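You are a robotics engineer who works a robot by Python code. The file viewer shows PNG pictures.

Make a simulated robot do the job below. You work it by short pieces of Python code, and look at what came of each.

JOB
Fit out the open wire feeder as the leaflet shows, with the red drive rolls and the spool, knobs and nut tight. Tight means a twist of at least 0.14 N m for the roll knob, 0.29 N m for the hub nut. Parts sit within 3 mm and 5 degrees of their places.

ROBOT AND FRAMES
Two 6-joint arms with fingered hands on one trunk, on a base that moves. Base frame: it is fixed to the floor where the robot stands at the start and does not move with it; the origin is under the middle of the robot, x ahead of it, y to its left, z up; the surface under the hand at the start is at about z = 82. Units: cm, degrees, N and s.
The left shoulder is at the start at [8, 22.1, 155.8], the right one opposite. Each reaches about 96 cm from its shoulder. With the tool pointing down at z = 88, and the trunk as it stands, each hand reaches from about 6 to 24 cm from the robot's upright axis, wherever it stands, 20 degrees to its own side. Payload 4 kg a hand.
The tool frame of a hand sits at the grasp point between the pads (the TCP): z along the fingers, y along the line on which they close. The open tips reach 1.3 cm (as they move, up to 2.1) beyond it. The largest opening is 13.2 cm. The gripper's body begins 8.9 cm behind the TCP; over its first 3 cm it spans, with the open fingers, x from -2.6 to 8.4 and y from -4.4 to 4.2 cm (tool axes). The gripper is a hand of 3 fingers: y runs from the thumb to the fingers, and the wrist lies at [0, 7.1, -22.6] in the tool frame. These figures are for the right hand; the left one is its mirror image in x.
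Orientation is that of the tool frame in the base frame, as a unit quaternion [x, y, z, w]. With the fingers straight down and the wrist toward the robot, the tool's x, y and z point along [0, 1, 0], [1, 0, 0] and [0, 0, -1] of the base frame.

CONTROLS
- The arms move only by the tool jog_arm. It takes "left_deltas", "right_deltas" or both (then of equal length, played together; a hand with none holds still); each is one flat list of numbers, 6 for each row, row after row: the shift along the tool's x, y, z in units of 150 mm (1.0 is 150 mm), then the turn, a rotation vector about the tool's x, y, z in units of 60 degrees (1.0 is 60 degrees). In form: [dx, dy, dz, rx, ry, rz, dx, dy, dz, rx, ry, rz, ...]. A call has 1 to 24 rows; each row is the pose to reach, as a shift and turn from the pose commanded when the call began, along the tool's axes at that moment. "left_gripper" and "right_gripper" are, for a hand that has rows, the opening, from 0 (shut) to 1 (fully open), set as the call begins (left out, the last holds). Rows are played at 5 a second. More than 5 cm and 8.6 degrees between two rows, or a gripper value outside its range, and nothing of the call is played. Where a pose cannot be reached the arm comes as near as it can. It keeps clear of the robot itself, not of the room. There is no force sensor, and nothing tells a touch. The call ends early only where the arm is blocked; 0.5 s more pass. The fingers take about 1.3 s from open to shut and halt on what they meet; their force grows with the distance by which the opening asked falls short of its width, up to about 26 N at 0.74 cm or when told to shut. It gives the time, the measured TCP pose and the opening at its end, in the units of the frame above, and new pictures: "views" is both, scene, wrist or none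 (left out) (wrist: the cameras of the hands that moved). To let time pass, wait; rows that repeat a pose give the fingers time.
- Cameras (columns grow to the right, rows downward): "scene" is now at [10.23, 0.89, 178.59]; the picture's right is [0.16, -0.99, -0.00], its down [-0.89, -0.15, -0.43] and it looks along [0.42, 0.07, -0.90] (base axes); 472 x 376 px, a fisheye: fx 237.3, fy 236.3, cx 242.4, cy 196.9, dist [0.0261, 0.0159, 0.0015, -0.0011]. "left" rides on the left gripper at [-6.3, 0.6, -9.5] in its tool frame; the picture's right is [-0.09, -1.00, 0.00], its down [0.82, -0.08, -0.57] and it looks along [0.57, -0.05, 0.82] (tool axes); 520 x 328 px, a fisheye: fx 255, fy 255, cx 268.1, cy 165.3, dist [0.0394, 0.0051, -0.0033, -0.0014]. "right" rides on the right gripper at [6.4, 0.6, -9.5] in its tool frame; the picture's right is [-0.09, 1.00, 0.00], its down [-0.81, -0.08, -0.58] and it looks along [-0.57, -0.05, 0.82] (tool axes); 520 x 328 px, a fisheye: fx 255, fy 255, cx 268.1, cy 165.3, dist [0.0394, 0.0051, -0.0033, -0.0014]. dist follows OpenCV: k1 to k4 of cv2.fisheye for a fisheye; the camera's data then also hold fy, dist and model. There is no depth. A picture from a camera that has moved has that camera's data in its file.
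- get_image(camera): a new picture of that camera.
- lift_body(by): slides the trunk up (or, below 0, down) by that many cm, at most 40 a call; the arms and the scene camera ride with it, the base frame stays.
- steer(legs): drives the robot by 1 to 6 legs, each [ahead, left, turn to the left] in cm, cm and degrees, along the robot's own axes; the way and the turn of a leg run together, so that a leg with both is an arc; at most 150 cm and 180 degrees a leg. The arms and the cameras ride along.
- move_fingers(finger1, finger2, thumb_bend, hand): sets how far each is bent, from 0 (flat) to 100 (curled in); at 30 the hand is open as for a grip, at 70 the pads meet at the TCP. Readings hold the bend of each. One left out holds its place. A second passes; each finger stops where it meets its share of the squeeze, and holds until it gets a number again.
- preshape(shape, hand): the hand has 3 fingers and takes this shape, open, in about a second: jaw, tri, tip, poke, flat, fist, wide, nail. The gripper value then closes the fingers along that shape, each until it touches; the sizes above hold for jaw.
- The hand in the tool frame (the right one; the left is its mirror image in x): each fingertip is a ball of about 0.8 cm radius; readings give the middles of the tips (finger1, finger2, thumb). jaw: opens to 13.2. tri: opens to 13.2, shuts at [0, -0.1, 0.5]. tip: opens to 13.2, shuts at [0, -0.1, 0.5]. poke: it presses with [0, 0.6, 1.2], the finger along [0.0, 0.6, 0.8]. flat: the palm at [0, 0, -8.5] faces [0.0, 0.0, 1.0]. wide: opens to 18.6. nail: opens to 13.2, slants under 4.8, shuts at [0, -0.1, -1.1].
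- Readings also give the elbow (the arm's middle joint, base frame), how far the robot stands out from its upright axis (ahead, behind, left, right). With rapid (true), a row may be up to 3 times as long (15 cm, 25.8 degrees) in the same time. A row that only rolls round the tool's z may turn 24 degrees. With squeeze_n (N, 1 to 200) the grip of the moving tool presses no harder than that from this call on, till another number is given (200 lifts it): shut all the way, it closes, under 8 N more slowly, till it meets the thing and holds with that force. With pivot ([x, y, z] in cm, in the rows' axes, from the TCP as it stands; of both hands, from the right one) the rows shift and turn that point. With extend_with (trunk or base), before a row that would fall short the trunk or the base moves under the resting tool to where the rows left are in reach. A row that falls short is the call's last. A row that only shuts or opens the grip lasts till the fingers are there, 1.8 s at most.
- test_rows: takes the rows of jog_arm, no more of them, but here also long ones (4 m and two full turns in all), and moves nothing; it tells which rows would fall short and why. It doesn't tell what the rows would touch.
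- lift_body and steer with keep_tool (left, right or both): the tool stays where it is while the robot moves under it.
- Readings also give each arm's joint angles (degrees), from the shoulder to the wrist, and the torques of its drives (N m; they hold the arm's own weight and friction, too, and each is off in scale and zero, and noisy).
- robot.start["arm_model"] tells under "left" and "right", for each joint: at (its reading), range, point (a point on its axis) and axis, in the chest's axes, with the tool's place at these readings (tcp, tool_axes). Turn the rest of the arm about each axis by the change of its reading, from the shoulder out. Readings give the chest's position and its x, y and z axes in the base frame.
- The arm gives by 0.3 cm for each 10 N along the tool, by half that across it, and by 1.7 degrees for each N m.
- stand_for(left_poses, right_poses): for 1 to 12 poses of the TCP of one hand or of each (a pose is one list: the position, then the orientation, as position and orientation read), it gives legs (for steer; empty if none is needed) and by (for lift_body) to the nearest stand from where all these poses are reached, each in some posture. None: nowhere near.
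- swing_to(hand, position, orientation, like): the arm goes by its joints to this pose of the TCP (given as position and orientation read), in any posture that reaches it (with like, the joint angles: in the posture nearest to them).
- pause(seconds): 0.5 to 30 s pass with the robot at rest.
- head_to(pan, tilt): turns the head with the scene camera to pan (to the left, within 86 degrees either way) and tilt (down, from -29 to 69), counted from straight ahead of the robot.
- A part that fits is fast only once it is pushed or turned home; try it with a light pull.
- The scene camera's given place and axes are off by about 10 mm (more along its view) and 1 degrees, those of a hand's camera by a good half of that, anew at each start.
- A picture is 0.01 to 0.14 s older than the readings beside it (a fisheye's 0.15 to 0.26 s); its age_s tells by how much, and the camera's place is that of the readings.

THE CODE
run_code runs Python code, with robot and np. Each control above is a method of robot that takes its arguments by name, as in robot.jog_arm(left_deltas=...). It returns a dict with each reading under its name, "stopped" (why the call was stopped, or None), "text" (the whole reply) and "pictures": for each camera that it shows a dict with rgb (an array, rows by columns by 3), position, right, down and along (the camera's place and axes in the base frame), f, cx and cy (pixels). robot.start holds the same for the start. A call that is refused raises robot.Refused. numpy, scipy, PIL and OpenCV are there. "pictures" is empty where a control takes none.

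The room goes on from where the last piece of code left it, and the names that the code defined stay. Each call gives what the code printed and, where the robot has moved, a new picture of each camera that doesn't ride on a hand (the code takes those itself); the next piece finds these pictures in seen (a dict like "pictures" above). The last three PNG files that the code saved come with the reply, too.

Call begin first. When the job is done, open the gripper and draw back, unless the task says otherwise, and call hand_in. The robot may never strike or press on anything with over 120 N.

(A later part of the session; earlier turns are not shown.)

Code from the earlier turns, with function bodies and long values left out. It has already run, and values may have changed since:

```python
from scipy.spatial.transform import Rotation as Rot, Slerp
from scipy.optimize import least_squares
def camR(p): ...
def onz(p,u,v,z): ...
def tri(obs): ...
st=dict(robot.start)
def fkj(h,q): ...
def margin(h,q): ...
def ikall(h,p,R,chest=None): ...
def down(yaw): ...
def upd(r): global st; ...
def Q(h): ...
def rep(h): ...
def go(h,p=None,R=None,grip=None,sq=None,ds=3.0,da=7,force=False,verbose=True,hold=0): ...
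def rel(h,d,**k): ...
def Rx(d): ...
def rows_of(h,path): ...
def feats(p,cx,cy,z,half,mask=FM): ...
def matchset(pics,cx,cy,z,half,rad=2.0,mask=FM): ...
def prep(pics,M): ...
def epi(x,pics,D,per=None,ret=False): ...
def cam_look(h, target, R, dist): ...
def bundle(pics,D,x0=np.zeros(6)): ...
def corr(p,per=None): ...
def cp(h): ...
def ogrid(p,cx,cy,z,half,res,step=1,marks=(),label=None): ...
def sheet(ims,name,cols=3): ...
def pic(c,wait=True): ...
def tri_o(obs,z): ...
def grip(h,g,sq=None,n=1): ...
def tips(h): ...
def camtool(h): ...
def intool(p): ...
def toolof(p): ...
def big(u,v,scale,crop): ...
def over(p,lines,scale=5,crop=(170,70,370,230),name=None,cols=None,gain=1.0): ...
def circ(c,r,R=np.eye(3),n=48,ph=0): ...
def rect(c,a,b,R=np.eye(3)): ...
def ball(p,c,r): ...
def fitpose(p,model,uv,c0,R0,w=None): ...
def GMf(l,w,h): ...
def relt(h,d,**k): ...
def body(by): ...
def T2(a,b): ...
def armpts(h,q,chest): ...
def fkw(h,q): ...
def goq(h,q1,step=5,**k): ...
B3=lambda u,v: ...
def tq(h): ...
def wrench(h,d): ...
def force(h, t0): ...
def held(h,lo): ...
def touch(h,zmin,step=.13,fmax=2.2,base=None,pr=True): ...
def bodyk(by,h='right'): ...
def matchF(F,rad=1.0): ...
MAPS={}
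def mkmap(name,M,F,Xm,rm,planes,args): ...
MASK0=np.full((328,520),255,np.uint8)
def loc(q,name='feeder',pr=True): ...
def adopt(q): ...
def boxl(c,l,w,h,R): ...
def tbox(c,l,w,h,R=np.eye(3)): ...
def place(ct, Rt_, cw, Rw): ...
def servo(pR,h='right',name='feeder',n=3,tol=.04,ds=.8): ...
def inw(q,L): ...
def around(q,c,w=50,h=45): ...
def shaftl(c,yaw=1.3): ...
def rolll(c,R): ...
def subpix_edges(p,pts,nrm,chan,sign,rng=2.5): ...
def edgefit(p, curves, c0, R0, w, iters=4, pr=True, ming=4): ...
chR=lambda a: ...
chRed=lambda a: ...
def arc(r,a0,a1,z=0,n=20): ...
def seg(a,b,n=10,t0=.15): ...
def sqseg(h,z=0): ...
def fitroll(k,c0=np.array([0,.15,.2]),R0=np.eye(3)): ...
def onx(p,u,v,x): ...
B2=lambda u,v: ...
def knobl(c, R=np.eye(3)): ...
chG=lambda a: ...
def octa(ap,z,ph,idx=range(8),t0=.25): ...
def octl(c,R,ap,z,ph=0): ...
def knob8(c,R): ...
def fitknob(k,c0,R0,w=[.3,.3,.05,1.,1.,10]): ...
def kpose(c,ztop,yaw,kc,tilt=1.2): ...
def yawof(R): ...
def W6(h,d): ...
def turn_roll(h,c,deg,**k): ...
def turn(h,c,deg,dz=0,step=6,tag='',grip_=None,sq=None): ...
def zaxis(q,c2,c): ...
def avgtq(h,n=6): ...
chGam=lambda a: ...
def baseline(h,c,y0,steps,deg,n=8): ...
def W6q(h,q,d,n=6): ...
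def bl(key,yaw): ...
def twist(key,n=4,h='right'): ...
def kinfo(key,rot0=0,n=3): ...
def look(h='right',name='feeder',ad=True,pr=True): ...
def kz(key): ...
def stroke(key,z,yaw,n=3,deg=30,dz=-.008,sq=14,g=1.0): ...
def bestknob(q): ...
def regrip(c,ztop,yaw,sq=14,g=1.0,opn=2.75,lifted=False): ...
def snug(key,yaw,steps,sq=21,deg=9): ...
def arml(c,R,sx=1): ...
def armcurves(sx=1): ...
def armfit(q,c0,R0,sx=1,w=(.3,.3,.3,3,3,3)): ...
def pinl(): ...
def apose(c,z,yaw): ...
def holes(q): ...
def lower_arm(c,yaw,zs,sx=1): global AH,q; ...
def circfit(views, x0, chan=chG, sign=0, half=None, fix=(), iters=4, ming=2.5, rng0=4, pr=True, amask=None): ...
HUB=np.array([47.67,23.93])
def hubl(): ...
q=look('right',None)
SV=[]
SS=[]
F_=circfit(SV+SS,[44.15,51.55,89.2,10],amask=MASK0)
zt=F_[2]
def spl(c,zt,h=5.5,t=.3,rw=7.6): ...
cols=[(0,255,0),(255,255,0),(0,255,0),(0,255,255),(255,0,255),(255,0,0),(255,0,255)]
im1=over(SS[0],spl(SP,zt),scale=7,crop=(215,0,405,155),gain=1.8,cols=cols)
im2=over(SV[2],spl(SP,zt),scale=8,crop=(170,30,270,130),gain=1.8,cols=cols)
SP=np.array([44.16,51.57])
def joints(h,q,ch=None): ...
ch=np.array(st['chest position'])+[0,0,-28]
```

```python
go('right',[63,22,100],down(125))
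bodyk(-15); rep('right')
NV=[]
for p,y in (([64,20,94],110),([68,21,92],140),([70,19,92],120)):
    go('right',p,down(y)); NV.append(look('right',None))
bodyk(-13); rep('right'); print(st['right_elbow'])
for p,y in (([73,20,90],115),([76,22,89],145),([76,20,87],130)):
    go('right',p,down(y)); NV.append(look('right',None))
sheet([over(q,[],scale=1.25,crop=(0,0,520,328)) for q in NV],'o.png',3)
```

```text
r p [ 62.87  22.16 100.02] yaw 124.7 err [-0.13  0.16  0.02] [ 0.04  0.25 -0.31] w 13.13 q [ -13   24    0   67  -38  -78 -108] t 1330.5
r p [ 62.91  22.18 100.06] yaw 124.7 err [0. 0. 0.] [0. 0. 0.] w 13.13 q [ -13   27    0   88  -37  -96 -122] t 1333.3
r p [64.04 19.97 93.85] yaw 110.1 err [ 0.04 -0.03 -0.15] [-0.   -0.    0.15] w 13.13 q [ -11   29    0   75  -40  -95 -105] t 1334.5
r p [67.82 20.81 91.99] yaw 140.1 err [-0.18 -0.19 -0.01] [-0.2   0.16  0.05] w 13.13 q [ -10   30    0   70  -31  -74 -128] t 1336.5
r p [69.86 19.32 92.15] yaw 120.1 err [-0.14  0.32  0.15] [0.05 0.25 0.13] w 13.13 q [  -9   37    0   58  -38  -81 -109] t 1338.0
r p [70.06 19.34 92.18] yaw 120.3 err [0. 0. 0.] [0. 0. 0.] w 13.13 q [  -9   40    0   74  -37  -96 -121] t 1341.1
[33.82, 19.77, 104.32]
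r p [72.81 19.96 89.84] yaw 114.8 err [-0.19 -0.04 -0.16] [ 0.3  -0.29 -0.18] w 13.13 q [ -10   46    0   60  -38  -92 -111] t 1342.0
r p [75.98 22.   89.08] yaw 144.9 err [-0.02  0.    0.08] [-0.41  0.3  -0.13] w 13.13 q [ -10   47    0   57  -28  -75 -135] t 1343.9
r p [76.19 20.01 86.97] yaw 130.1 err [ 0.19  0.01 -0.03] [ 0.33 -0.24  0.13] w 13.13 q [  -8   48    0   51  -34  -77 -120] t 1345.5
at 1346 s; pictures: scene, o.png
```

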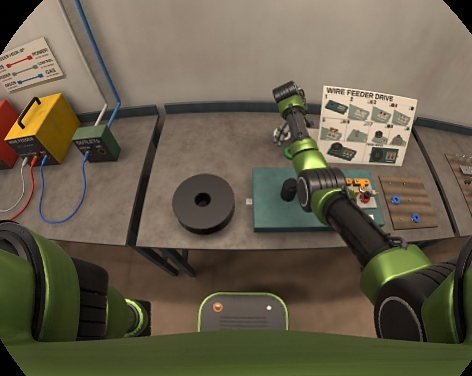

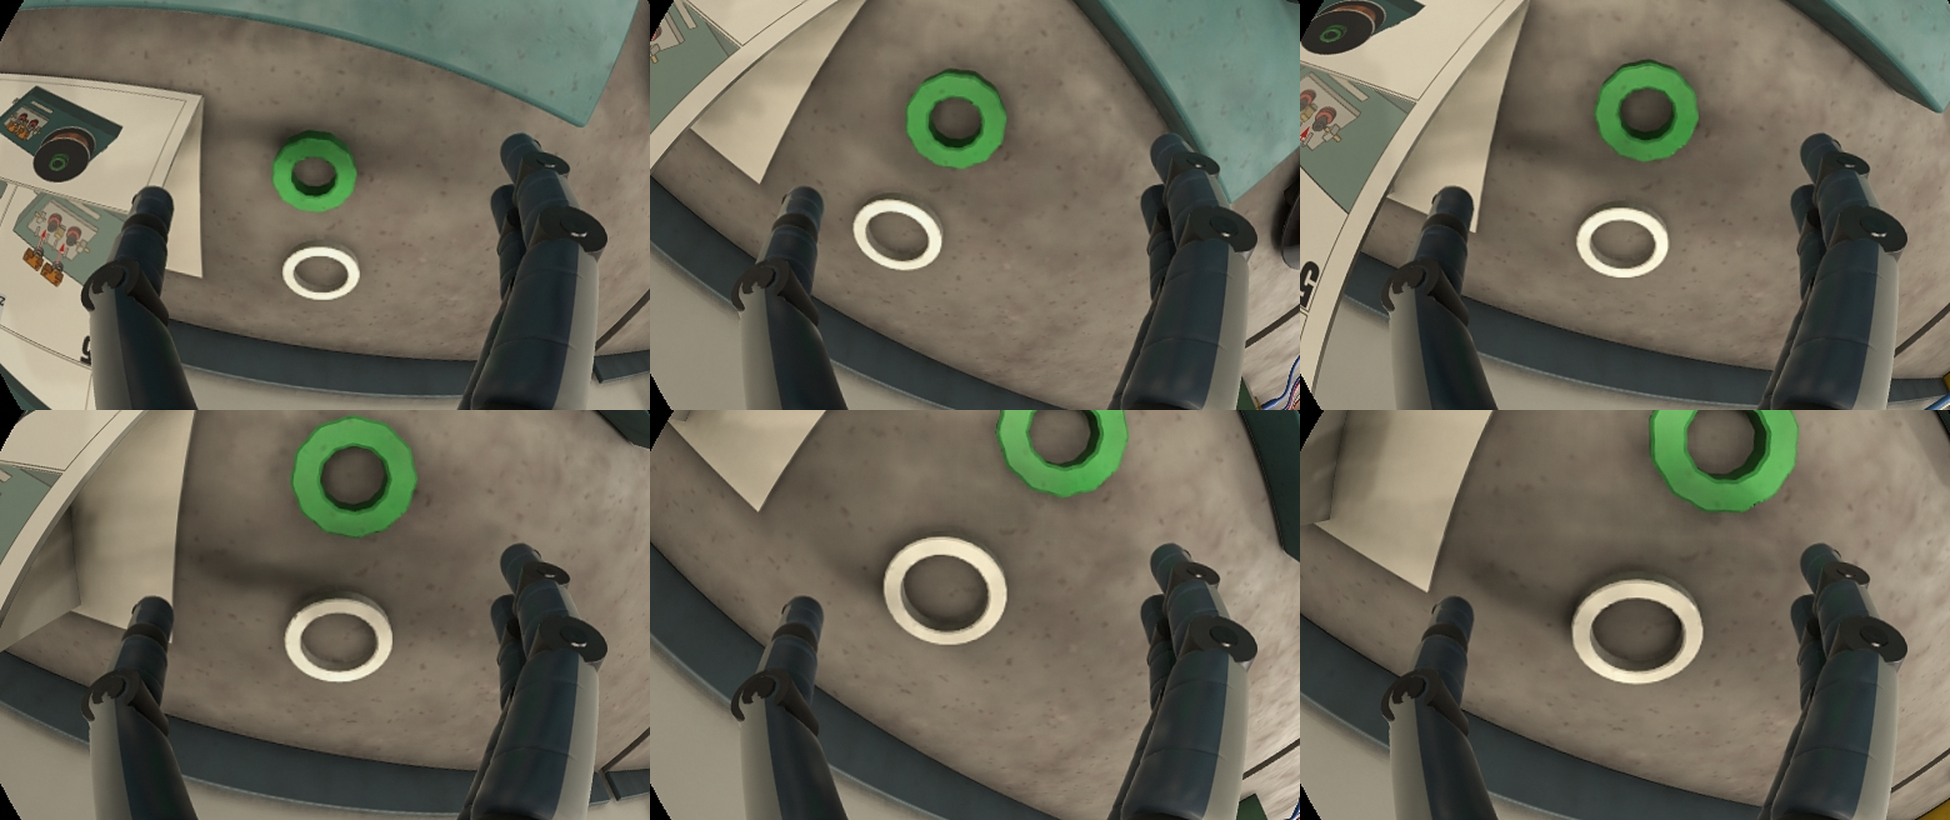

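```python
def bundle2(pics,D,sig=(.07,.07,.07,.15,.15,.15)):
    N=len(pics)
    def f(x):
        per=x.reshape(N,6); r=epi(np.zeros(6),pics,D,per)
        r=np.sign(r)*np.sqrt(np.log1p((r/.4)**2))*.5
        return np.r_[r,(per/np.array(sig)).ravel()]
    s=least_squares(f,np.zeros(6*N),max_nfev=40); per=s.x.reshape(N,6); r,X=epi(np.zeros(6),pics,D,per,True)
    print('med',np.median(np.abs(r)),'n',len(r)); print(per); return per,r,X
def applyper(p,per):
    R=Rot.from_rotvec(np.radians(per[3:])).as_matrix()@camR(p); q=dict(p); q.update(position=p['position']+per[:3],right=R[:,0],down=R[:,1],along=R[:,2]); return q
args=(73,22,82.1,(13,13))
F=[feats(q,*args,mask=MASK0) for q in NV]; M=matchF(F,.8); D=prep(NV,M)
per,rm,Xm=bundle2(NV,D); ok=np.abs(rm)<.5; print('z',np.percentile(Xm[ok,2],[10,25,50,75,90]))
NV=[applyper(q,p_) for q,p_ in zip(NV,per)]
zt_=float(np.median(Xm[ok,2]))
W=[];Dd=[];pts={}
for m,x_,r_ in zip(M,Xm,rm):
    if abs(r_)<.5 and abs(x_[2]-zt_)<.25:
        for i,a in ((m[0],m[4]),(m[1],m[5])): pts[(i,a)]=1
for (i,a) in pts: W.append(onz(NV[i],*F[i][1][a],zt_)); Dd.append(F[i][2][a])
MAPS['table']=(np.array(W),np.array(Dd),args); print(len(W))
Xw,res=tri([(NV[0],321/1.25,273/1.25),(NV[1],(897-650)/1.25,234/1.25),(NV[3],338/1.25,(640-410)/1.25),(NV[5],(1637-1300)/1.25,(631-410)/1.25)]); print(Xw,res)
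Xn,res=tri([(NV[0],314/1.25,174/1.25),(NV[1],(956-650)/1.25,121/1.25),(NV[3],354/1.25,(477-410)/1.25),(NV[2],(1647-1300)/1.25,113/1.25)]); print(Xn,res)
Wo=circfit(NV,[*Xw,3.5],sign=-1); Wi=circfit(NV,[*Xw,2.6],sign=1)
chGr=lambda a:a[...,1]-(a[...,0]+a[...,2])/2
No=circfit(NV,[*Xn,3.2],chan=chGr,sign=-1); Ni=circfit(NV,[*Xn,1.7],chan=chGr,sign=1)
```

```text
med 0.1580450301316524 n 534
[[ 0.01 -0.02  0.01 -0.02 -0.06  0.02]
 [-0.08  0.09 -0.01  0.12  0.12  0.04]
 [ 0.05 -0.07 -0.   -0.06 -0.09 -0.08]
 [ 0.03  0.01 -0.02 -0.02  0.03  0.01]
 [-0.06  0.    0.06  0.05  0.05  0.02]
 [ 0.05 -0.01 -0.04 -0.08 -0.03 -0.01]]
z [81.94 82.06 82.19 83.15 83.87]
228
[79.41 22.77 82.98] [array([-0.8, -0.7]), array([0.4, 0. ]), array([ 0.2, -0. ]), array([0.2, 1.5])]
[69.28 19.9  83.32] [array([-0.1,  0.2]), array([ 0.1, -0.2]), array([0.4, 0.6]), array([-0.1, -0.5])]
circ [79.567, 22.822, 83.193, 3.565] sd [0.014, 0.007, 0.018, 0.005] n 360 med 0.15
circ [79.567, 22.821, 83.186, 2.546] sd [0.013, 0.007, 0.018, 0.004] n 360 med 0.12
circ [69.285, 19.845, 83.72, 3.016] sd [0.005, 0.005, 0.015, 0.003] n 310 med 0.44
circ [69.293, 19.853, 83.715, 1.608] sd [0.003, 0.004, 0.012, 0.002] n 321 med 0.24
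at 1346 s; pictures: none, as the robot has not moved
```

```python
print(zt_, np.round(np.histogram(Xm[ok,2],bins=np.arange(81.6,84.2,.1))[0]))
def ringl(c,ro,ri,h,R=np.eye(3),n=48,ph=0): 
    c=np.array(c,float); b=c+R@[0,0,h]; return [circ(c,ro,R,n,ph),circ(c,ri,R,n,ph),circ(b,ro,R,n,ph),circ(b,ri,R,n,ph)]
ims=[over(q,ringl(Wo[:3],3.565,2.546,-1.05),scale=5,crop=around(q,Wo[:3],65,55),gain=1.3) for q in (NV[0],NV[3],NV[5])]
ims+=[over(q,[],scale=5,crop=around(q,No[:3],65,55),gain=1.3) for q in (NV[0],NV[1],NV[3])]
sheet(ims,'o.png',3)
```

```text
82.18587491193993 [ 2  8 17 30 81 63 25 12 10  8  9  6  7  7  6  6  6  4  3  9 11  7 18  9  5  4]
at 1346 s; pictures: o.png
```

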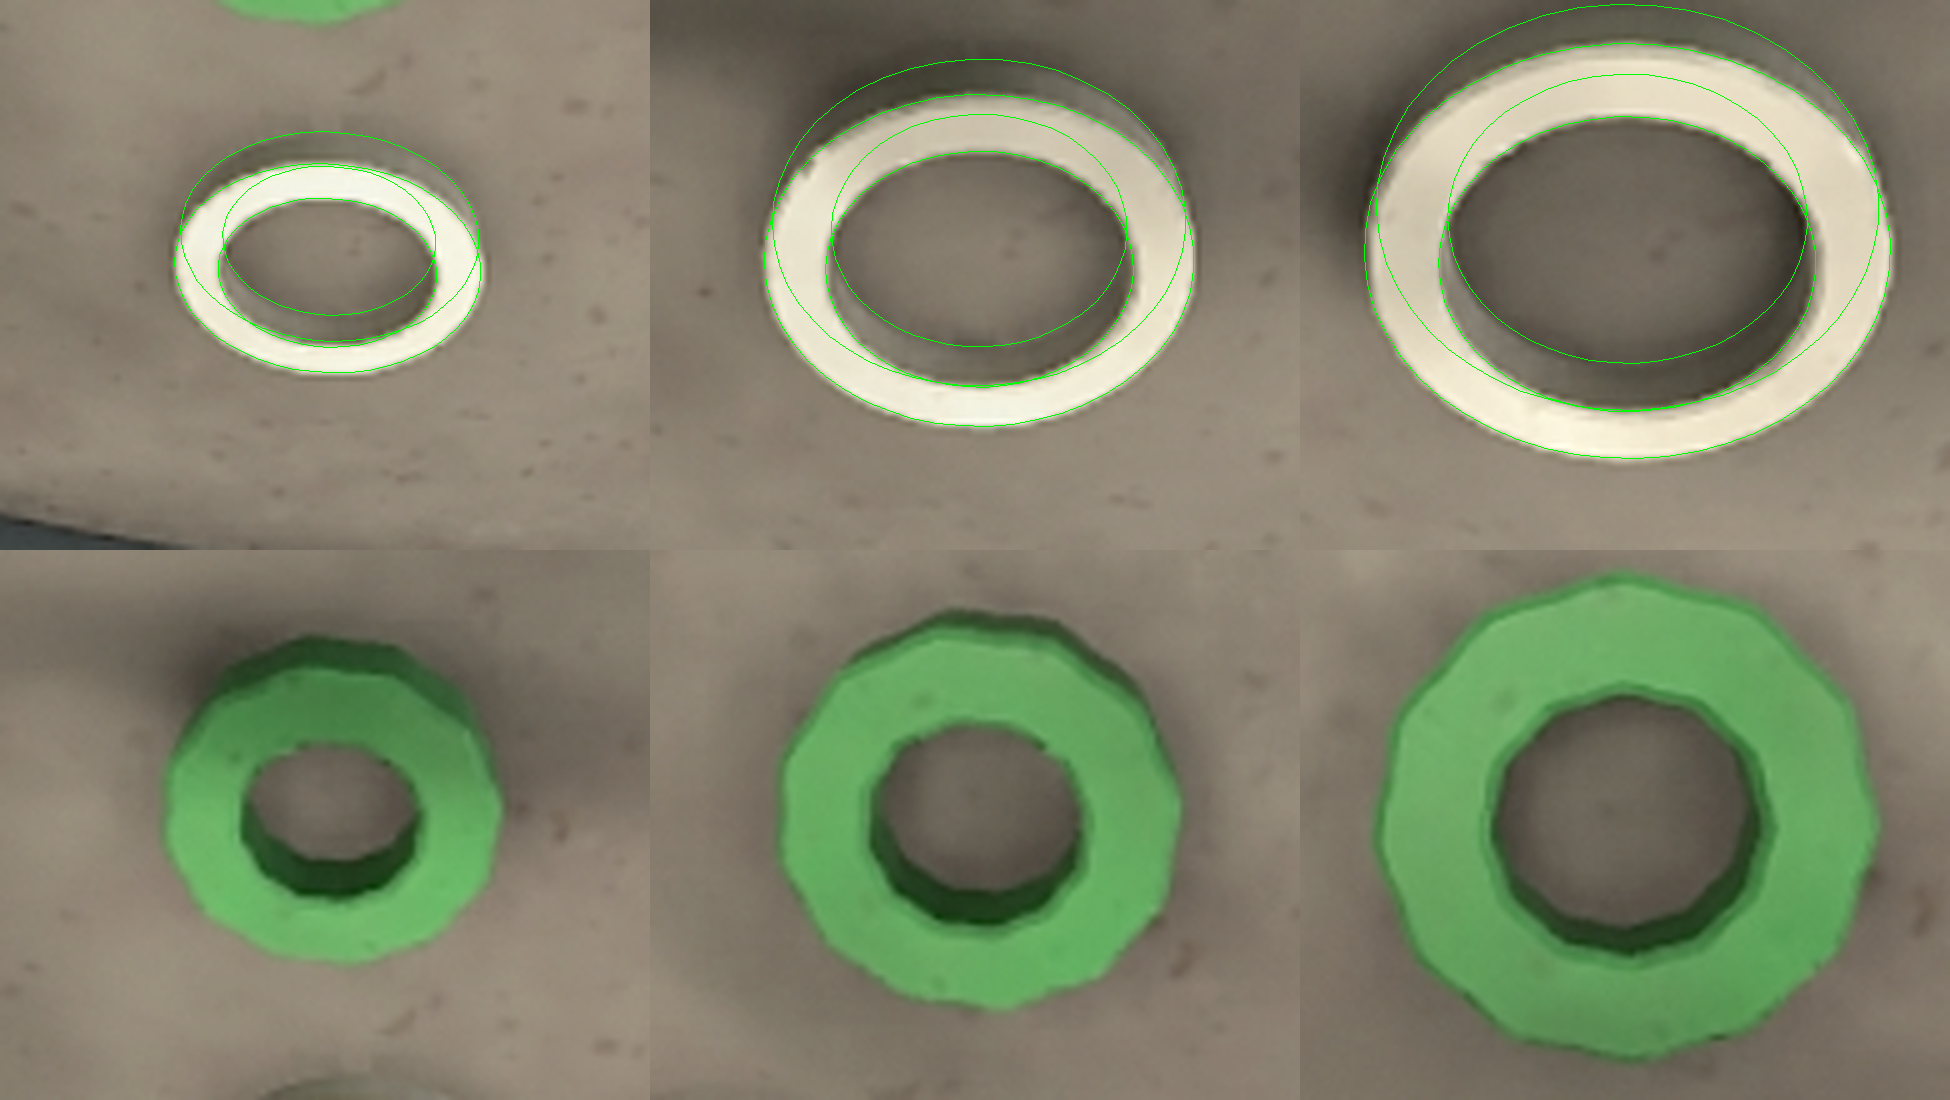

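```python
W=[];Dd=[];pts={}
for m,x_,r_ in zip(M,Xm,rm):
    if abs(r_)<.5 and abs(x_[2]-82.1)<.2:
        for i,a in ((m[0],m[4]),(m[1],m[5])): pts[(i,a)]=1
for (i,a) in pts: W.append(onz(NV[i],*F[i][1][a],82.1)); Dd.append(F[i][2][a])
MAPS['table']=(np.array(W),np.array(Dd),args)
WC=np.array([79.567,22.822,83.19]); NC=np.array([69.29,19.85,83.72])
Rw=down(135)@Rx(-.6)
print(Rw@[0,4.3,.51],Rw@[0,-4.45,.4])
go('right',[WC[0],WC[1],85.2],Rw,grip=8.3/13.2,sq=5,ds=1.5); tips('right')
q=look('right','table')
q=servo(([WC[0],WC[1],84.0],Rw),name='table',n=2,tol=.06)
over(q,ringl(WC,3.565,2.546,-1.1),scale=3,crop=(100,30,440,260),name='o.png')
```

```text
[-3.04  3.04 -0.46] [ 3.14 -3.14 -0.45]
Traceback (most recent call last):
  File "code147", line 10, in <module>
    go('right',[WC[0],WC[1],85.2],Rw,grip=8.3/13.2,sq=5,ds=1.5); tips('right')
    ~~^^^^^^^^^^^^^^^^^^^^^^^^^^^^^^^^^^^^^^^^^^^^^^^^^^^^^^^^^
  File "code4", line 48, in go
    if (mn<1 or mj>35) and not force: raise Exception('path bad margin %.1f jump %.1f q %s'%(mn,mj,q))
                                      ^^^^^^^^^^^^^^^^^^^^^^^^^^^^^^^^^^^^^^^^^^^^^^^^^^^^^^^^^^^^^^^^
Exception: path bad margin -999.0 jump 999.0 q [  -9.43   59.27    0.     26.53  -35.17  -65.57 -115.  ]
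at 1346 s; pictures: none, as the robot has not moved
```

```python
for dz in (0,-4,-8):
  ch=np.array(st['chest position'])+[0,0,dz]
  for p,y in (([79.6,22.8,83.4],135),([79.6,22.8,83.4],150),([79.6,22.8,83.4],165),([76,21,87],140),([76,21,92],150)):
    o=[o for o in ikall('right',np.array(p,float),down(y),ch) if abs(o[4])<90]
    if o: o=o[0]; print(dz,p,y,np.round(o),round(margin('right',o)),np.round(joints('right',o,ch)[[2,4]],1).tolist())
```

```text
0 [79.6, 22.8, 83.4] 150 [  -9.   59.    0.   23.  -30.  -53. -129.] 21 [[40.5, 21.1, 114.4], [73.5, 26.3, 106.0]]
0 [79.6, 22.8, 83.4] 165 [  -8.   54.    0.   33.  -18.  -51. -150.] 22 [[39.1, 20.1, 111.4], [72.8, 24.6, 106.0]]
0 [76, 21, 87] 140 [  -9.   47.    0.   52.  -30.  -73. -129.] 42 [[36.6, 20.3, 107.8], [70.6, 25.5, 109.6]]
0 [76, 21, 92] 150 [  -8.   47.    0.   61.  -24.  -76. -143.] 29 [[36.5, 19.8, 107.5], [69.9, 24.5, 114.6]]
-4 [79.6, 22.8, 83.4] 135 [ -10.   63.    0.   23.  -36.  -65. -115.] 21 [[41.3, 21.9, 112.6], [74.6, 27.8, 106.0]]
-4 [79.6, 22.8, 83.4] 150 [  -9.   56.    0.   36.  -27.  -62. -134.] 34 [[39.6, 20.9, 108.5], [73.5, 26.3, 106.0]]
-4 [79.6, 22.8, 83.4] 165 [  -8.   53.    0.   42.  -17.  -58. -153.] 19 [[38.7, 20.0, 106.7], [72.8, 24.6, 106.0]]
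-4 [76, 21, 87] 140 [  -9.   48.    0.   57.  -29.  -78. -132.] 37 [[37.0, 20.3, 104.3], [70.6, 25.5, 109.6]]
-4 [76, 21, 92] 150 [  -8.   49.    0.   64.  -24.  -81. -145.] 27 [[37.3, 20.0, 104.6], [69.9, 24.5, 114.6]]
-8 [79.6, 22.8, 83.4] 135 [ -10.   60.    0.   34.  -34.  -72. -121.] 32 [[40.7, 21.8, 107.1], [74.6, 27.8, 106.0]]
-8 [79.6, 22.8, 83.4] 150 [  -9.   56.    0.   43.  -26.  -68. -138.] 34 [[39.5, 20.9, 104.4], [73.5, 26.3, 106.0]]
-8 [79.6, 22.8, 83.4] 165 [  -7.   53.    0.   48.  -16.  -65. -155.] 17 [[38.8, 20.0, 102.9], [72.8, 24.6, 106.0]]
-8 [76, 21, 87] 140 [  -9.   50.    0.   61.  -29.  -83. -135.] 32 [[37.6, 20.4, 101.2], [70.6, 25.5, 109.6]]
-8 [76, 21, 92] 150 [  -8.   51.    0.   67.  -23.  -85. -147.] 25 [[38.2, 20.1, 101.9], [69.9, 24.5, 114.6]]
at 1346 s; pictures: none, as the robot has not moved
```

```python
go('right',[77,21.5,86.5],down(148))
bodyk(-4); rep('right')
Rw=down(150)@Rx(-.6)
go('right',[WC[0],WC[1],85.2],Rw,grip=8.3/13.2,sq=5,ds=1.5); tips('right')
q=look('right','table')
q=servo(([WC[0],WC[1],84.0],Rw),name='table',n=2,tol=.06)
over(q,ringl(WC,3.565,2.546,-1.1),scale=3,crop=(100,30,440,260),name='o.png')
```

```text
r p [76.85 21.49 86.4 ] yaw 147.9 err [-0.15 -0.01 -0.1 ] [-0.17  0.3  -0.1 ] w 13.13 q [  -8   47    0   52  -27  -69 -136] t 1347.0
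r p [76.96 21.44 86.58] yaw 147.9 err [0. 0. 0.] [0. 0. 0.] w 13.13 q [  -8   48    0   57  -26  -74 -139] t 1348.2
r p [79.53 22.87 85.24] yaw 150.0 err [-0.04  0.05  0.04] [-0.   -0.35  0.  ] w 8.88 q [  -9   54    0   42  -26  -66 -136] t 1349.3
w 8.88 jaw [44.0, 43.0, 43.0] [[1.21, 5.15, 0.52], [-1.17, 5.25, 0.61], [-0.02, -5.31, 0.41]]
loc n 19 / 22 corr [ 0.03 -0.09  0.08 -0.01 -0.04 -0.01] tool [79.58 22.84 85.15] rot [ 0.02 -0.35  0.01] cmd [79.57 22.82 85.2 ]
loc n 15 / 19 corr [ 0.02  0.02  0.06  0.02 -0.02 -0.01] tool [79.53 22.82 84.02] rot [-0.02  0.2   0.01] cmd [79.57 22.82 84.  ]
at 1351 s; pictures: scene, o.png
```

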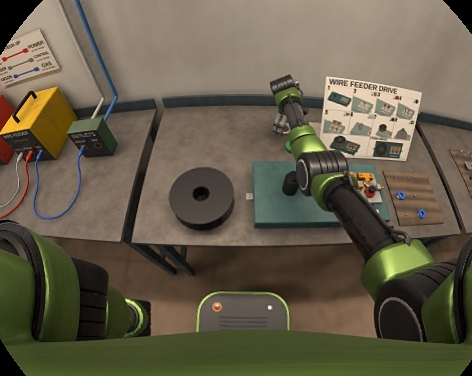

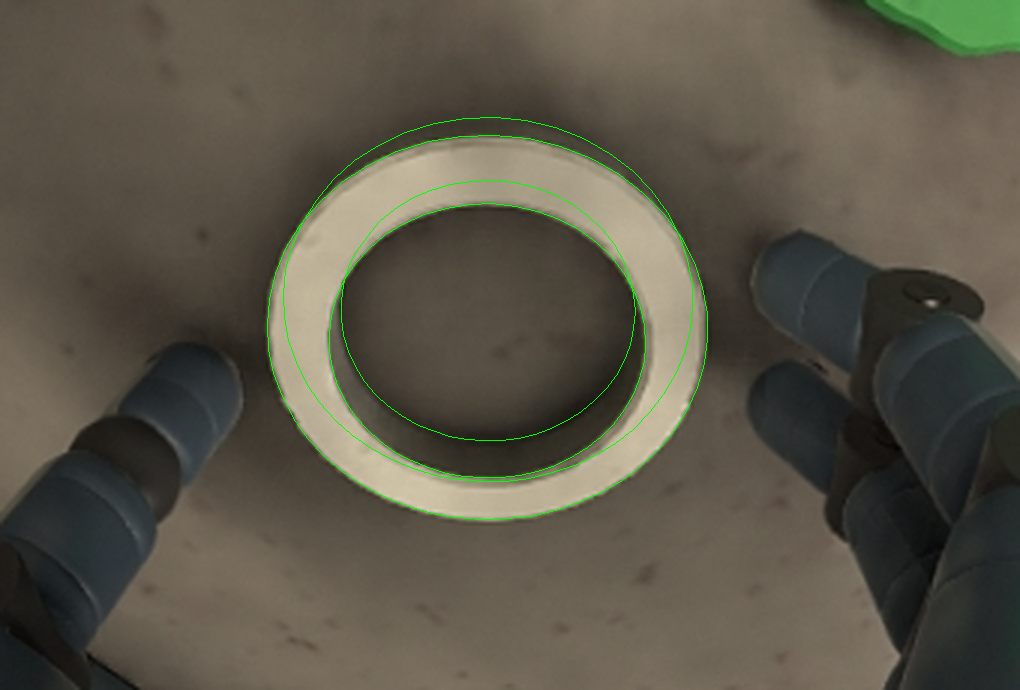

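```python
tips('right')
go('right',[WC[0],WC[1],83.7],Rw,grip=7.8/13.2,sq=5,verbose=False)
touch('right',83.25,step=.1,fmax=1.5); q=look('right','table',ad=False); tips('right')
```

```text
w 8.41 jaw [45.0, 44.0, 45.0] [[1.21, 4.92, 0.5], [-1.22, 5.04, 0.58], [-0.05, -5.02, 0.41]]
[79.57 22.82 83.6 ] [79.48 22.81 83.55] [-1.61 -0.11  1.87] 7.89
loc n 12 / 14 corr [-0.02 -0.07  0.05  0.03 -0.04 -0.09] tool [79.58 22.81 83.61] rot [-0.03  0.17 -0.  ] cmd [79.57 22.82 83.6 ]
w 7.89 jaw [47.0, 46.0, 46.0] [[1.19, 4.74, 0.49], [-1.25, 4.71, 0.58], [-0.04, -4.83, 0.43]]
at 1353 s; pictures: scene
```

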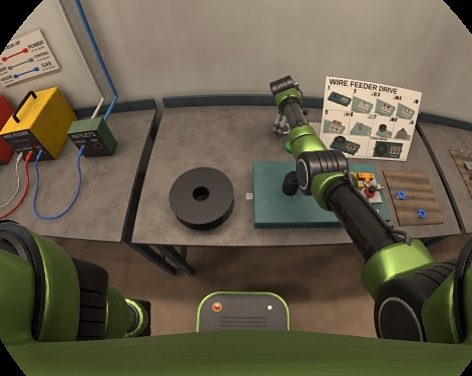

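```python
t0=avgtq('right',4).mean(0)
go('right',[WC[0],WC[1],83.43],Rw,verbose=False)
def favg(h,t0,n=4):
    T_=avgtq(h,n).mean(0); _,_,J,_=fkj(h,Q(h)); A=J[:3].T/100; w=np.array([.3,.3,.2,.08,.06,.05])
    return -np.linalg.lstsq(A/w[:,None],(T_-t0)/w,rcond=None)[0]
print(favg('right',t0)); q=look('right','table',ad=False)
grip('right',6.5/13.2,sq=5,n=6); tips('right')
q=look('right','table',ad=False); im1=over(q,ringl(WC,3.565,2.546,-1.1),scale=2.5,crop=(100,30,440,260))
rel('right',[0,0,1],ds=.3); q=look('right','table'); tips('right')
def ringcurves(ro,ri,chan=chG,so=-1,si=1): return [(arc(ro,-60,60,0,20),chan,so),(arc(ro,120,240,0,20),chan,so),(arc(ri,0,354,0,60),chan,si)]
WH=edgefit(intool(q),ringcurves(3.565,2.546),np.array([0,0,.25]),np.eye(3),[.3,.3,.3,3,3,.01])
upd(robot.pause(seconds=2)); q=look('right','table'); tips('right')
WH=edgefit(intool(q),ringcurves(3.565,2.546),*WH,[.3,.3,.3,3,3,.01])
im2=over(intool(q),ringl(WH[0],3.565,2.546,1.1,WH[1]),scale=2.5,crop=(100,30,440,260))
sheet([im1,im2],'o.png',2)
```

```text
[ 0.12 -0.06  0.29]
loc n 10 / 11 corr [-0.07 -0.15  0.02 -0.    0.03 -0.03] tool [79.62 22.82 83.44] rot [-0.16  0.08  0.06] cmd [79.57 22.82 83.43]
w 6.57 jaw [50.0, 50.0, 50.0] [[1.11, 4.07, 0.61], [-1.25, 4.07, 0.55], [-0.04, -4.24, 0.39]]
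loc n 6 / 9 corr [-0.08 -0.16  0.02 -0.    0.03 -0.03] tool [79.63 22.81 83.46] rot [-0.15  0.09  0.06] cmd [79.57 22.82 83.43]
r p [79.5  22.83 84.41] yaw 150.0 err [-0.07  0.01 -0.02] [-0.03  0.16  0.  ] w 6.58 q [  -9   55    0   40  -26  -65 -136] t 1361.8
loc n 12 / 14 corr [-0.05 -0.03  0.07  0.03  0.06 -0.1 ] tool [79.57 22.78 84.45] rot [-0.01  0.16 -0.  ] cmd [79.57 22.82 84.43]
w 6.58 jaw [50.0, 50.0, 50.0] [[1.11, 4.07, 0.61], [-1.25, 4.07, 0.55], [-0.04, -4.24, 0.39]]
edgefit c [-0.011, 0.143, 0.276] rot [ 0.82 -0.21 -0.  ] n 100 med 0.11
loc n 14 / 16 corr [-0.04 -0.01  0.06  0.01  0.09 -0.07] tool [79.58 22.8  84.45] rot [-0.01  0.02  0.03] cmd [79.57 22.78 84.45]
w 6.58 jaw [50.0, 50.0, 50.0] [[1.11, 4.07, 0.61], [-1.25, 4.07, 0.55], [-0.04, -4.24, 0.39]]
edgefit c [-0.01, 0.143, 0.275] rot [ 0.81 -0.23  0.  ] n 100 med 0.11
at 1365 s; pictures: scene, o.png
```

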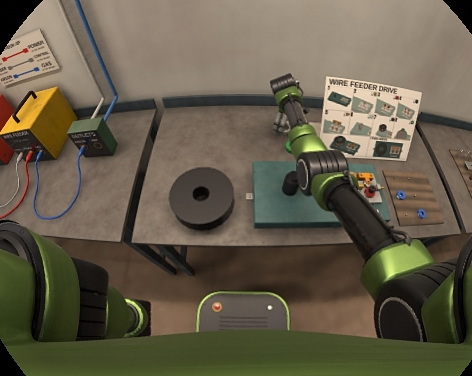

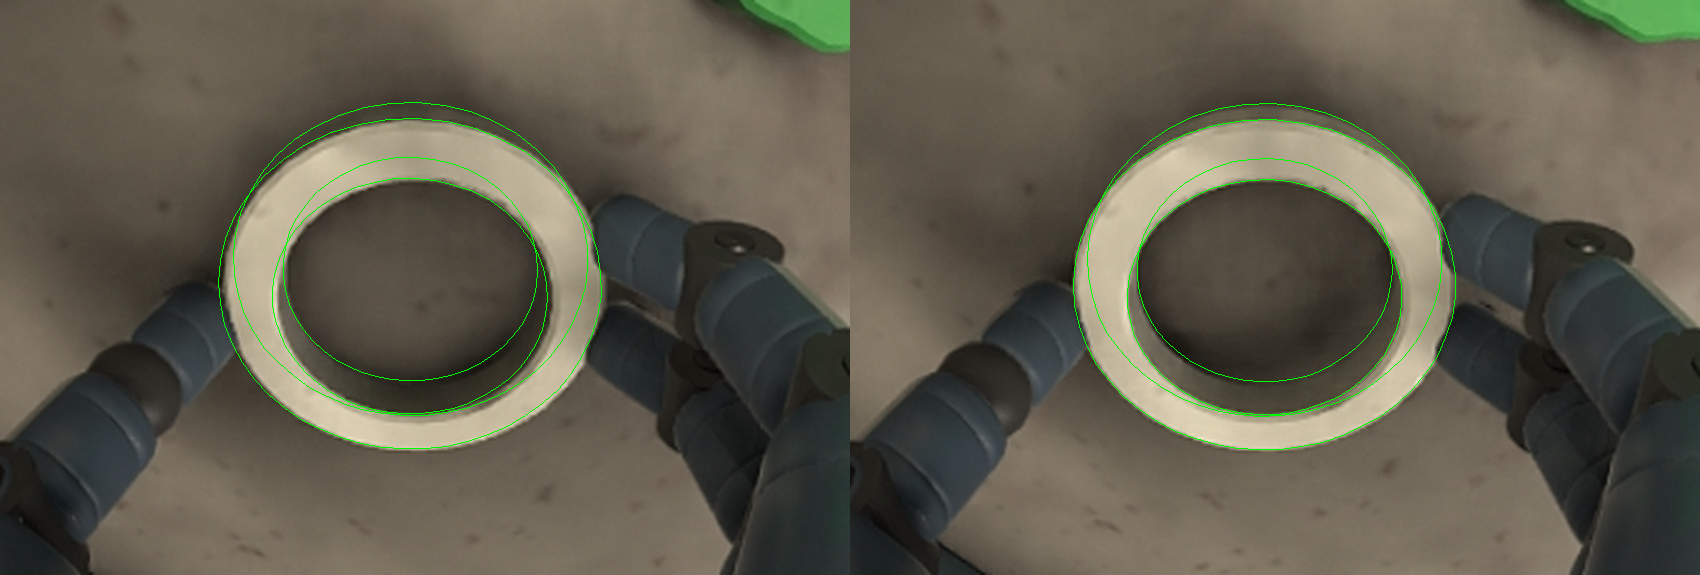

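```python
go('right',[78,23,86.5],ds=.7,da=3); held('right',6.52)
body(12); rep('right'); held('right',6.52)
go('right',[66,23.5,98.8],down(135),ds=1.2,da=3); held('right',6.52)
bodyk(14); rep('right'); held('right',6.52)
go('right',[HUB[0],HUB[1],98.5],down(130),ds=1.2,da=3); held('right',6.52)
q=look('right','feeder'); WH=edgefit(intool(q),ringcurves(3.565,2.546),*WH,[.3,.3,.3,3,3,.01])
over(q,inw(q,ringl(WH[0],3.565,2.546,1.1,WH[1]))+hubl(),scale=3.5,crop=(100,0,440,260),name='o.png')
```

```text
r p [77.9  22.94 86.47] yaw 150.1 err [-0.1  -0.06 -0.03] [-0.01 -0.01  0.07] w 6.58 q [  -9   51    0   51  -25  -72 -139] t 1366.0
r p [78.03 23.02 98.39] yaw 150.0 err [0. 0. 0.] [0. 0. 0.] w 6.58 q [  -9   51    0   51  -25  -72 -139] t 1368.1
r p [65.95 23.47 98.75] yaw 135.2 err [-0.05 -0.03 -0.05] [ 0.54 -0.4   0.18] w 6.57 q [ -13   32    0   86  -33  -93 -131] t 1370.9
r p [65.97 23.49 98.72] yaw 135.4 err [0. 0. 0.] [0. 0. 0.] w 6.57 q [ -13   28    0   70  -34  -76 -120] t 1373.6
r p [47.66 24.09 98.68] yaw 129.7 err [-0.01  0.16  0.18] [-0.04  0.11 -0.27] w 6.57 q [ -21    2    0  105  -38  -92 -115] t 1377.2
loc n 25 / 29 corr [-0.09 -0.04 -0.01 -0.06  0.05  0.01] tool [47.71 24.03 98.44] rot [-0.24  0.12 -0.35] cmd [47.67 23.93 98.5 ]
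edgefit c [-0.025, 0.137, 0.287] rot [ 0.78 -0.27  0.  ] n 100 med 0.15
at 1378 s; pictures: scene, o.png
```

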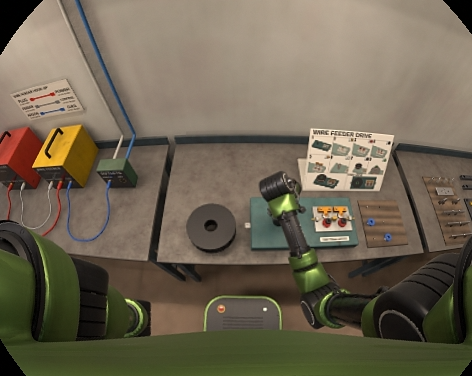

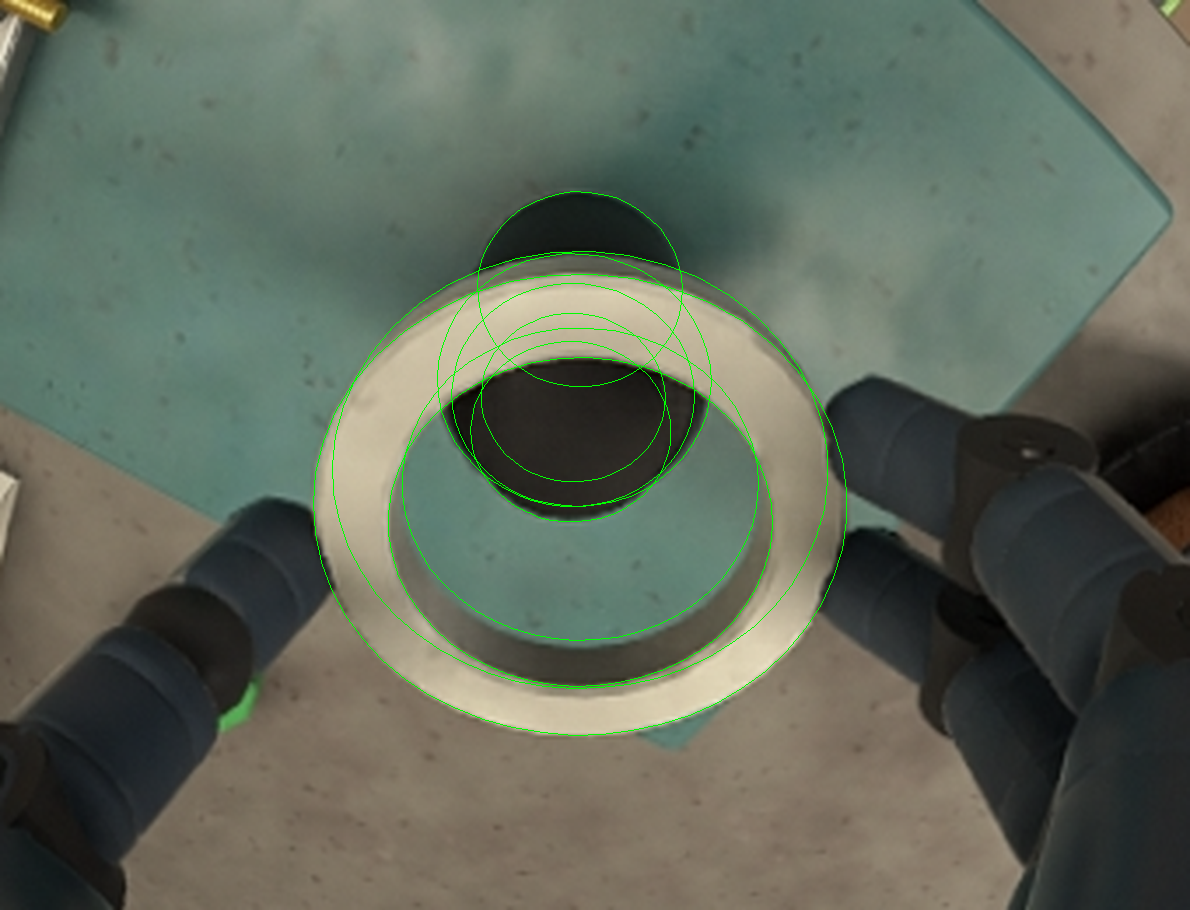

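```python
def wpose(z,yaw=130,c=None):
    c=HUB if c is None else c
    return place(WH[0],WH[1],[c[0],c[1],z],down(yaw))
def lower_w(zs,ds=.4):
    global WH,q
    W0=WH; t0=avgtq('right',2).mean(0)
    for z in zs:
        go('right',*place(W0[0],W0[1],[HUB[0],HUB[1],z],down(130)),ds=ds,da=2,verbose=False)
        q=look('right','feeder',pr=False)
        WH=edgefit(intool(q),ringcurves(3.565,2.546)[:2]+[(arc(2.546,-70,70,0,25),chG,1)],*WH,[.3,.3,.3,3,3,.01],pr=False)
        top=q['Rt']@WH[0]+q['t']; f_=force('right',t0); d=WH[0]-W0[0]; dr=np.degrees(Rot.from_matrix(WH[1]@W0[1].T).as_rotvec())
        print('z',z,'off',top[:2]-HUB,round(top[2],2),'slip',d,dr,'F',np.round(f_,1),'w',st['right_gripper_width'],'fb' if q.get('fallback') else '')
        if d[2]<-.15 or f_[2]>4 or np.abs(dr).max()>5: print('CONTACT'); break
    over(q,inw(q,ringl(WH[0],3.565,2.546,1.1,WH[1]))+hubl()[-1:],scale=3.5,crop=(100,20,440,280),name='o.png')
lower_w([96.6,95.6,95.0,94.99,94.6,94.3,94.0,93.7,93.3])
```

```text
z 96.6 off [-0.06 -0.07] 96.75 slip [-0.  0.  0.] [-0.08 -0.08 -0.  ] F [ 0.3 -0.2 -0.4] w 6.57 
z 95.6 off [0.04 0.07] 95.6 slip [-0.  0. -0.] [ 0.03 -0.05 -0.  ] F [ 0.6 -0.2 -2.1] w 6.57 
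z 95.0 off [0.04 0.05] 94.99 slip [-0.01  0.    0.01] [-0.07 -0.15 -0.  ] F [ 0.3  0.4 -0.3] w 6.57 
z 94.99 off [-0.07  0.05] 94.99 slip [-0.  0.  0.] [-0.12 -0.1   0.  ] F [0.4 0.1 0.3] w 6.57 
z 94.6 off [ 0.05 -0.03] 94.57 slip [-0.   -0.    0.01] [-0.1  -0.15  0.  ] F [-0.2 -0.4 -0.4] w 6.57 
z 94.3 off [ 0.04 -0.  ] 94.33 slip [-0.01 -0.    0.02] [-0.07 -0.26 -0.  ] F [ 0.6 -0.1 -0.5] w 6.57 
z 94.0 off [-0.02 -0.07] 93.97 slip [-0.01  0.01  0.02] [-0.06 -0.28 -0.  ] F [-0.1  0.2  0.5] w 6.57 
z 93.7 off [0.06 0.02] 93.7 slip [-0.01  0.    0.03] [-0.13 -0.44 -0.  ] F [ 0.5 -0.5 -2.2] w 6.57 
z 93.3 off [-0.05  0.03] 93.3 slip [-0.01 -0.    0.03] [-0.24 -0.49  0.  ] F [-0.1 -0.  -0.7] w 6.57
at 1390 s; pictures: scene, o.png
```

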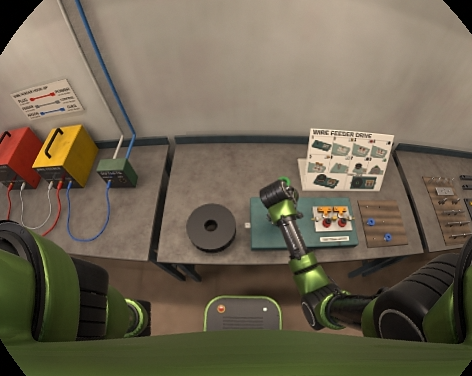

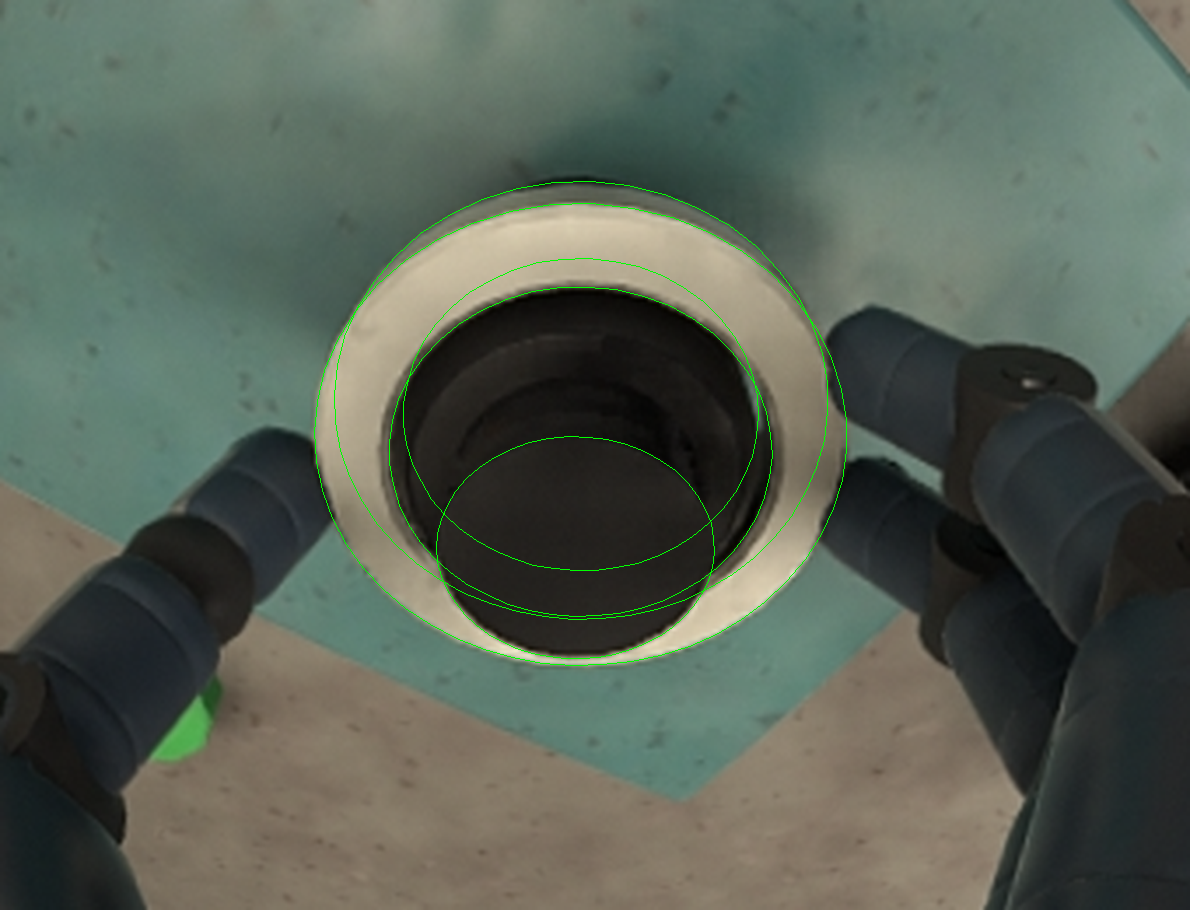

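```python
def ringcurves(ro,ri,chan=chG,so=-1,si=1): return [(arc(ro,-100,-1,0,25),chan,so),(arc(ro,1,65,0,20),chan,so),(arc(ri,0,354,0,60),chan,si)]
lower_w([92.7,92,91.3,90.6,89.9,89.2,88.7,88.4,88.22],ds=.35)
```

```text
z 92.7 off [-0.03  0.05] 92.52 slip [ 0.01 -0.01  0.15] [ 0.48  3.05 -0.  ] F [ 0.7 -0.9 -0.4] w 6.57 
z 92 off [-0.01 -0.08] 91.81 slip [ 0.01 -0.01  0.16] [0.75 3.47 0.01] F [ 0.5 -0.1 -0.1] w 6.57 
z 91.3 off [-0.01 -0.07] 91.19 slip [ 0.02 -0.    0.13] [ 0.39  3.6  -0.01] F [ 1.4 -1.3 -2.1] w 6.57 
z 90.6 off [-0.02 -0.03] 90.38 slip [0.02 0.   0.14] [ 0.38  3.96 -0.01] F [ 0.6 -0.7 -0.5] w 6.57 
z 89.9 off [ 0.01 -0.  ] 89.76 slip [0.03 0.   0.16] [0.89 4.4  0.01] F [ 1.  -0.9 -1.7] w 6.57 
z 89.2 off [-0.   -0.01] 89.18 slip [0.02 0.   0.16] [0.88 4.18 0.01] F [ 0.4 -0.4 -0.7] w 6.57 
z 88.7 off [0.02 0.03] 88.5 slip [ 0.03 -0.    0.18] [1.16 4.56 0.02] F [ 0.8 -0.3 -0.5] w 6.57 
z 88.4 off [-0.01 -0.08] 88.23 slip [0.02 0.01 0.11] [0.67 3.31 0.01] F [ 0.5 -0.  -0.4] w 6.57 
z 88.22 off [-0.09  0.03] 88.18 slip [ 0.02 -0.01  0.09] [0.52 3.16 0.01] F [ 0.6 -0.3 -0.2] w 6.57
at 1403 s; pictures: scene, o.png
```

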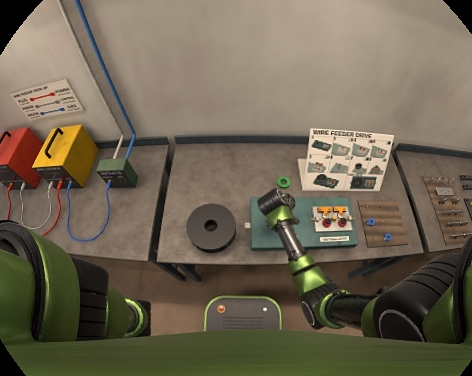

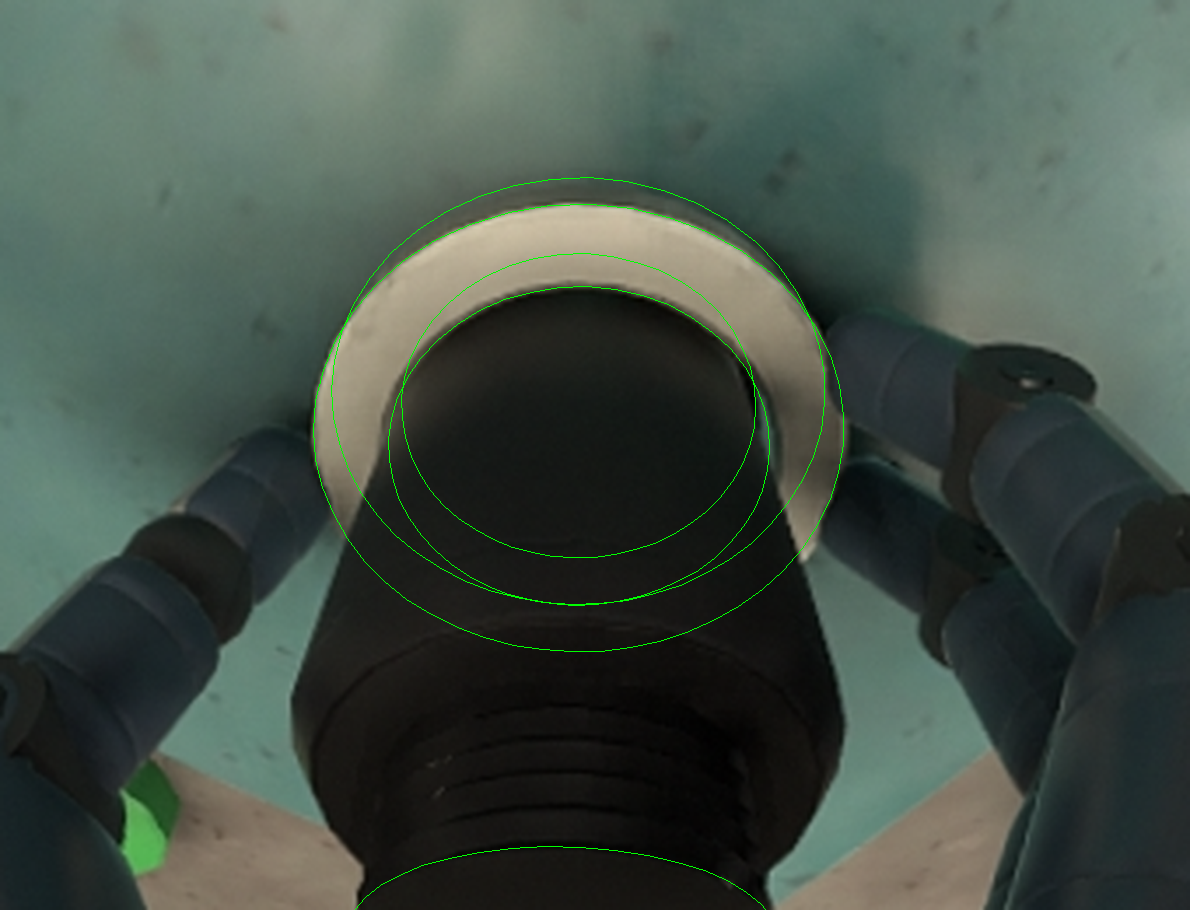

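```python
rel('right',[0,0,-.05],verbose=False)
grip('right',8.5/13.2,sq=5,n=6); tips('right')
go('right',[HUB[0],HUB[1],100],down(130),ds=1.5)
ims=[];WV=[]
for p,y in (([52,24,100],125),([46,20,101],105),([50,29,101],150)):
    go('right',p,down(y)); q=look('right','feeder'); WV.append(q)
    ims.append(over(q,ringl([*HUB,88.18],3.565,2.546,-1.1)[::2],scale=5,crop=around(q,[*HUB,90],62,62),gain=1.2))
sheet(ims,'o.png',3)
circfit(WV,[*HUB,88.18,3.565],sign=-1,half=120)
```

```text
w 8.59 jaw [44.0, 44.0, 44.0] [[1.23, 4.97, 0.58], [-1.16, 4.96, 0.63], [-0.09, -5.07, 0.43]]
r p [47.59 23.88 99.87] yaw 129.7 err [-0.08 -0.05 -0.13] [ 0.25 -0.03 -0.27] w 8.59 q [ -21    2    0  107  -37  -93 -116] t 1408.1
r p [52.02 24.08 99.86] yaw 124.9 err [ 0.02  0.08 -0.14] [ 0.18 -0.18 -0.09] w 8.59 q [ -19    8    0   99  -38  -94 -113] t 1409.0
loc n 24 / 27 corr [-0.06 -0.13  0.04 -0.06  0.02 -0.04] tool [ 51.89  24.11 100.01] rot [ 0.05 -0.26  0.08] cmd [ 52.  24. 100.]
r p [ 46.13  19.86 101.03] yaw 105.1 err [ 0.13 -0.14  0.03] [0.11 0.01 0.06] w 8.59 q [ -16    3    0  108  -42 -107 -102] t 1410.5
loc n 25 / 49 corr [ 0.   -0.01 -0.05  0.02 -0.    0.04] tool [ 46.2   19.94 101.02] rot [0.04 0.08 0.08] cmd [ 46.  20. 101.]
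r p [ 49.95  28.9  100.94] yaw 149.6 err [-0.05 -0.1  -0.06] [ 0.04  0.16 -0.41] w 8.59 q [ -25    5    0  105  -32  -85 -129] t 1413.0
few 3
circ [47.623, 24.026, 88.115, 3.613] sd [0.013, 0.01, 0.051, 0.008] n 84 med 0.23
at 1413 s; pictures: scene, o.png
```

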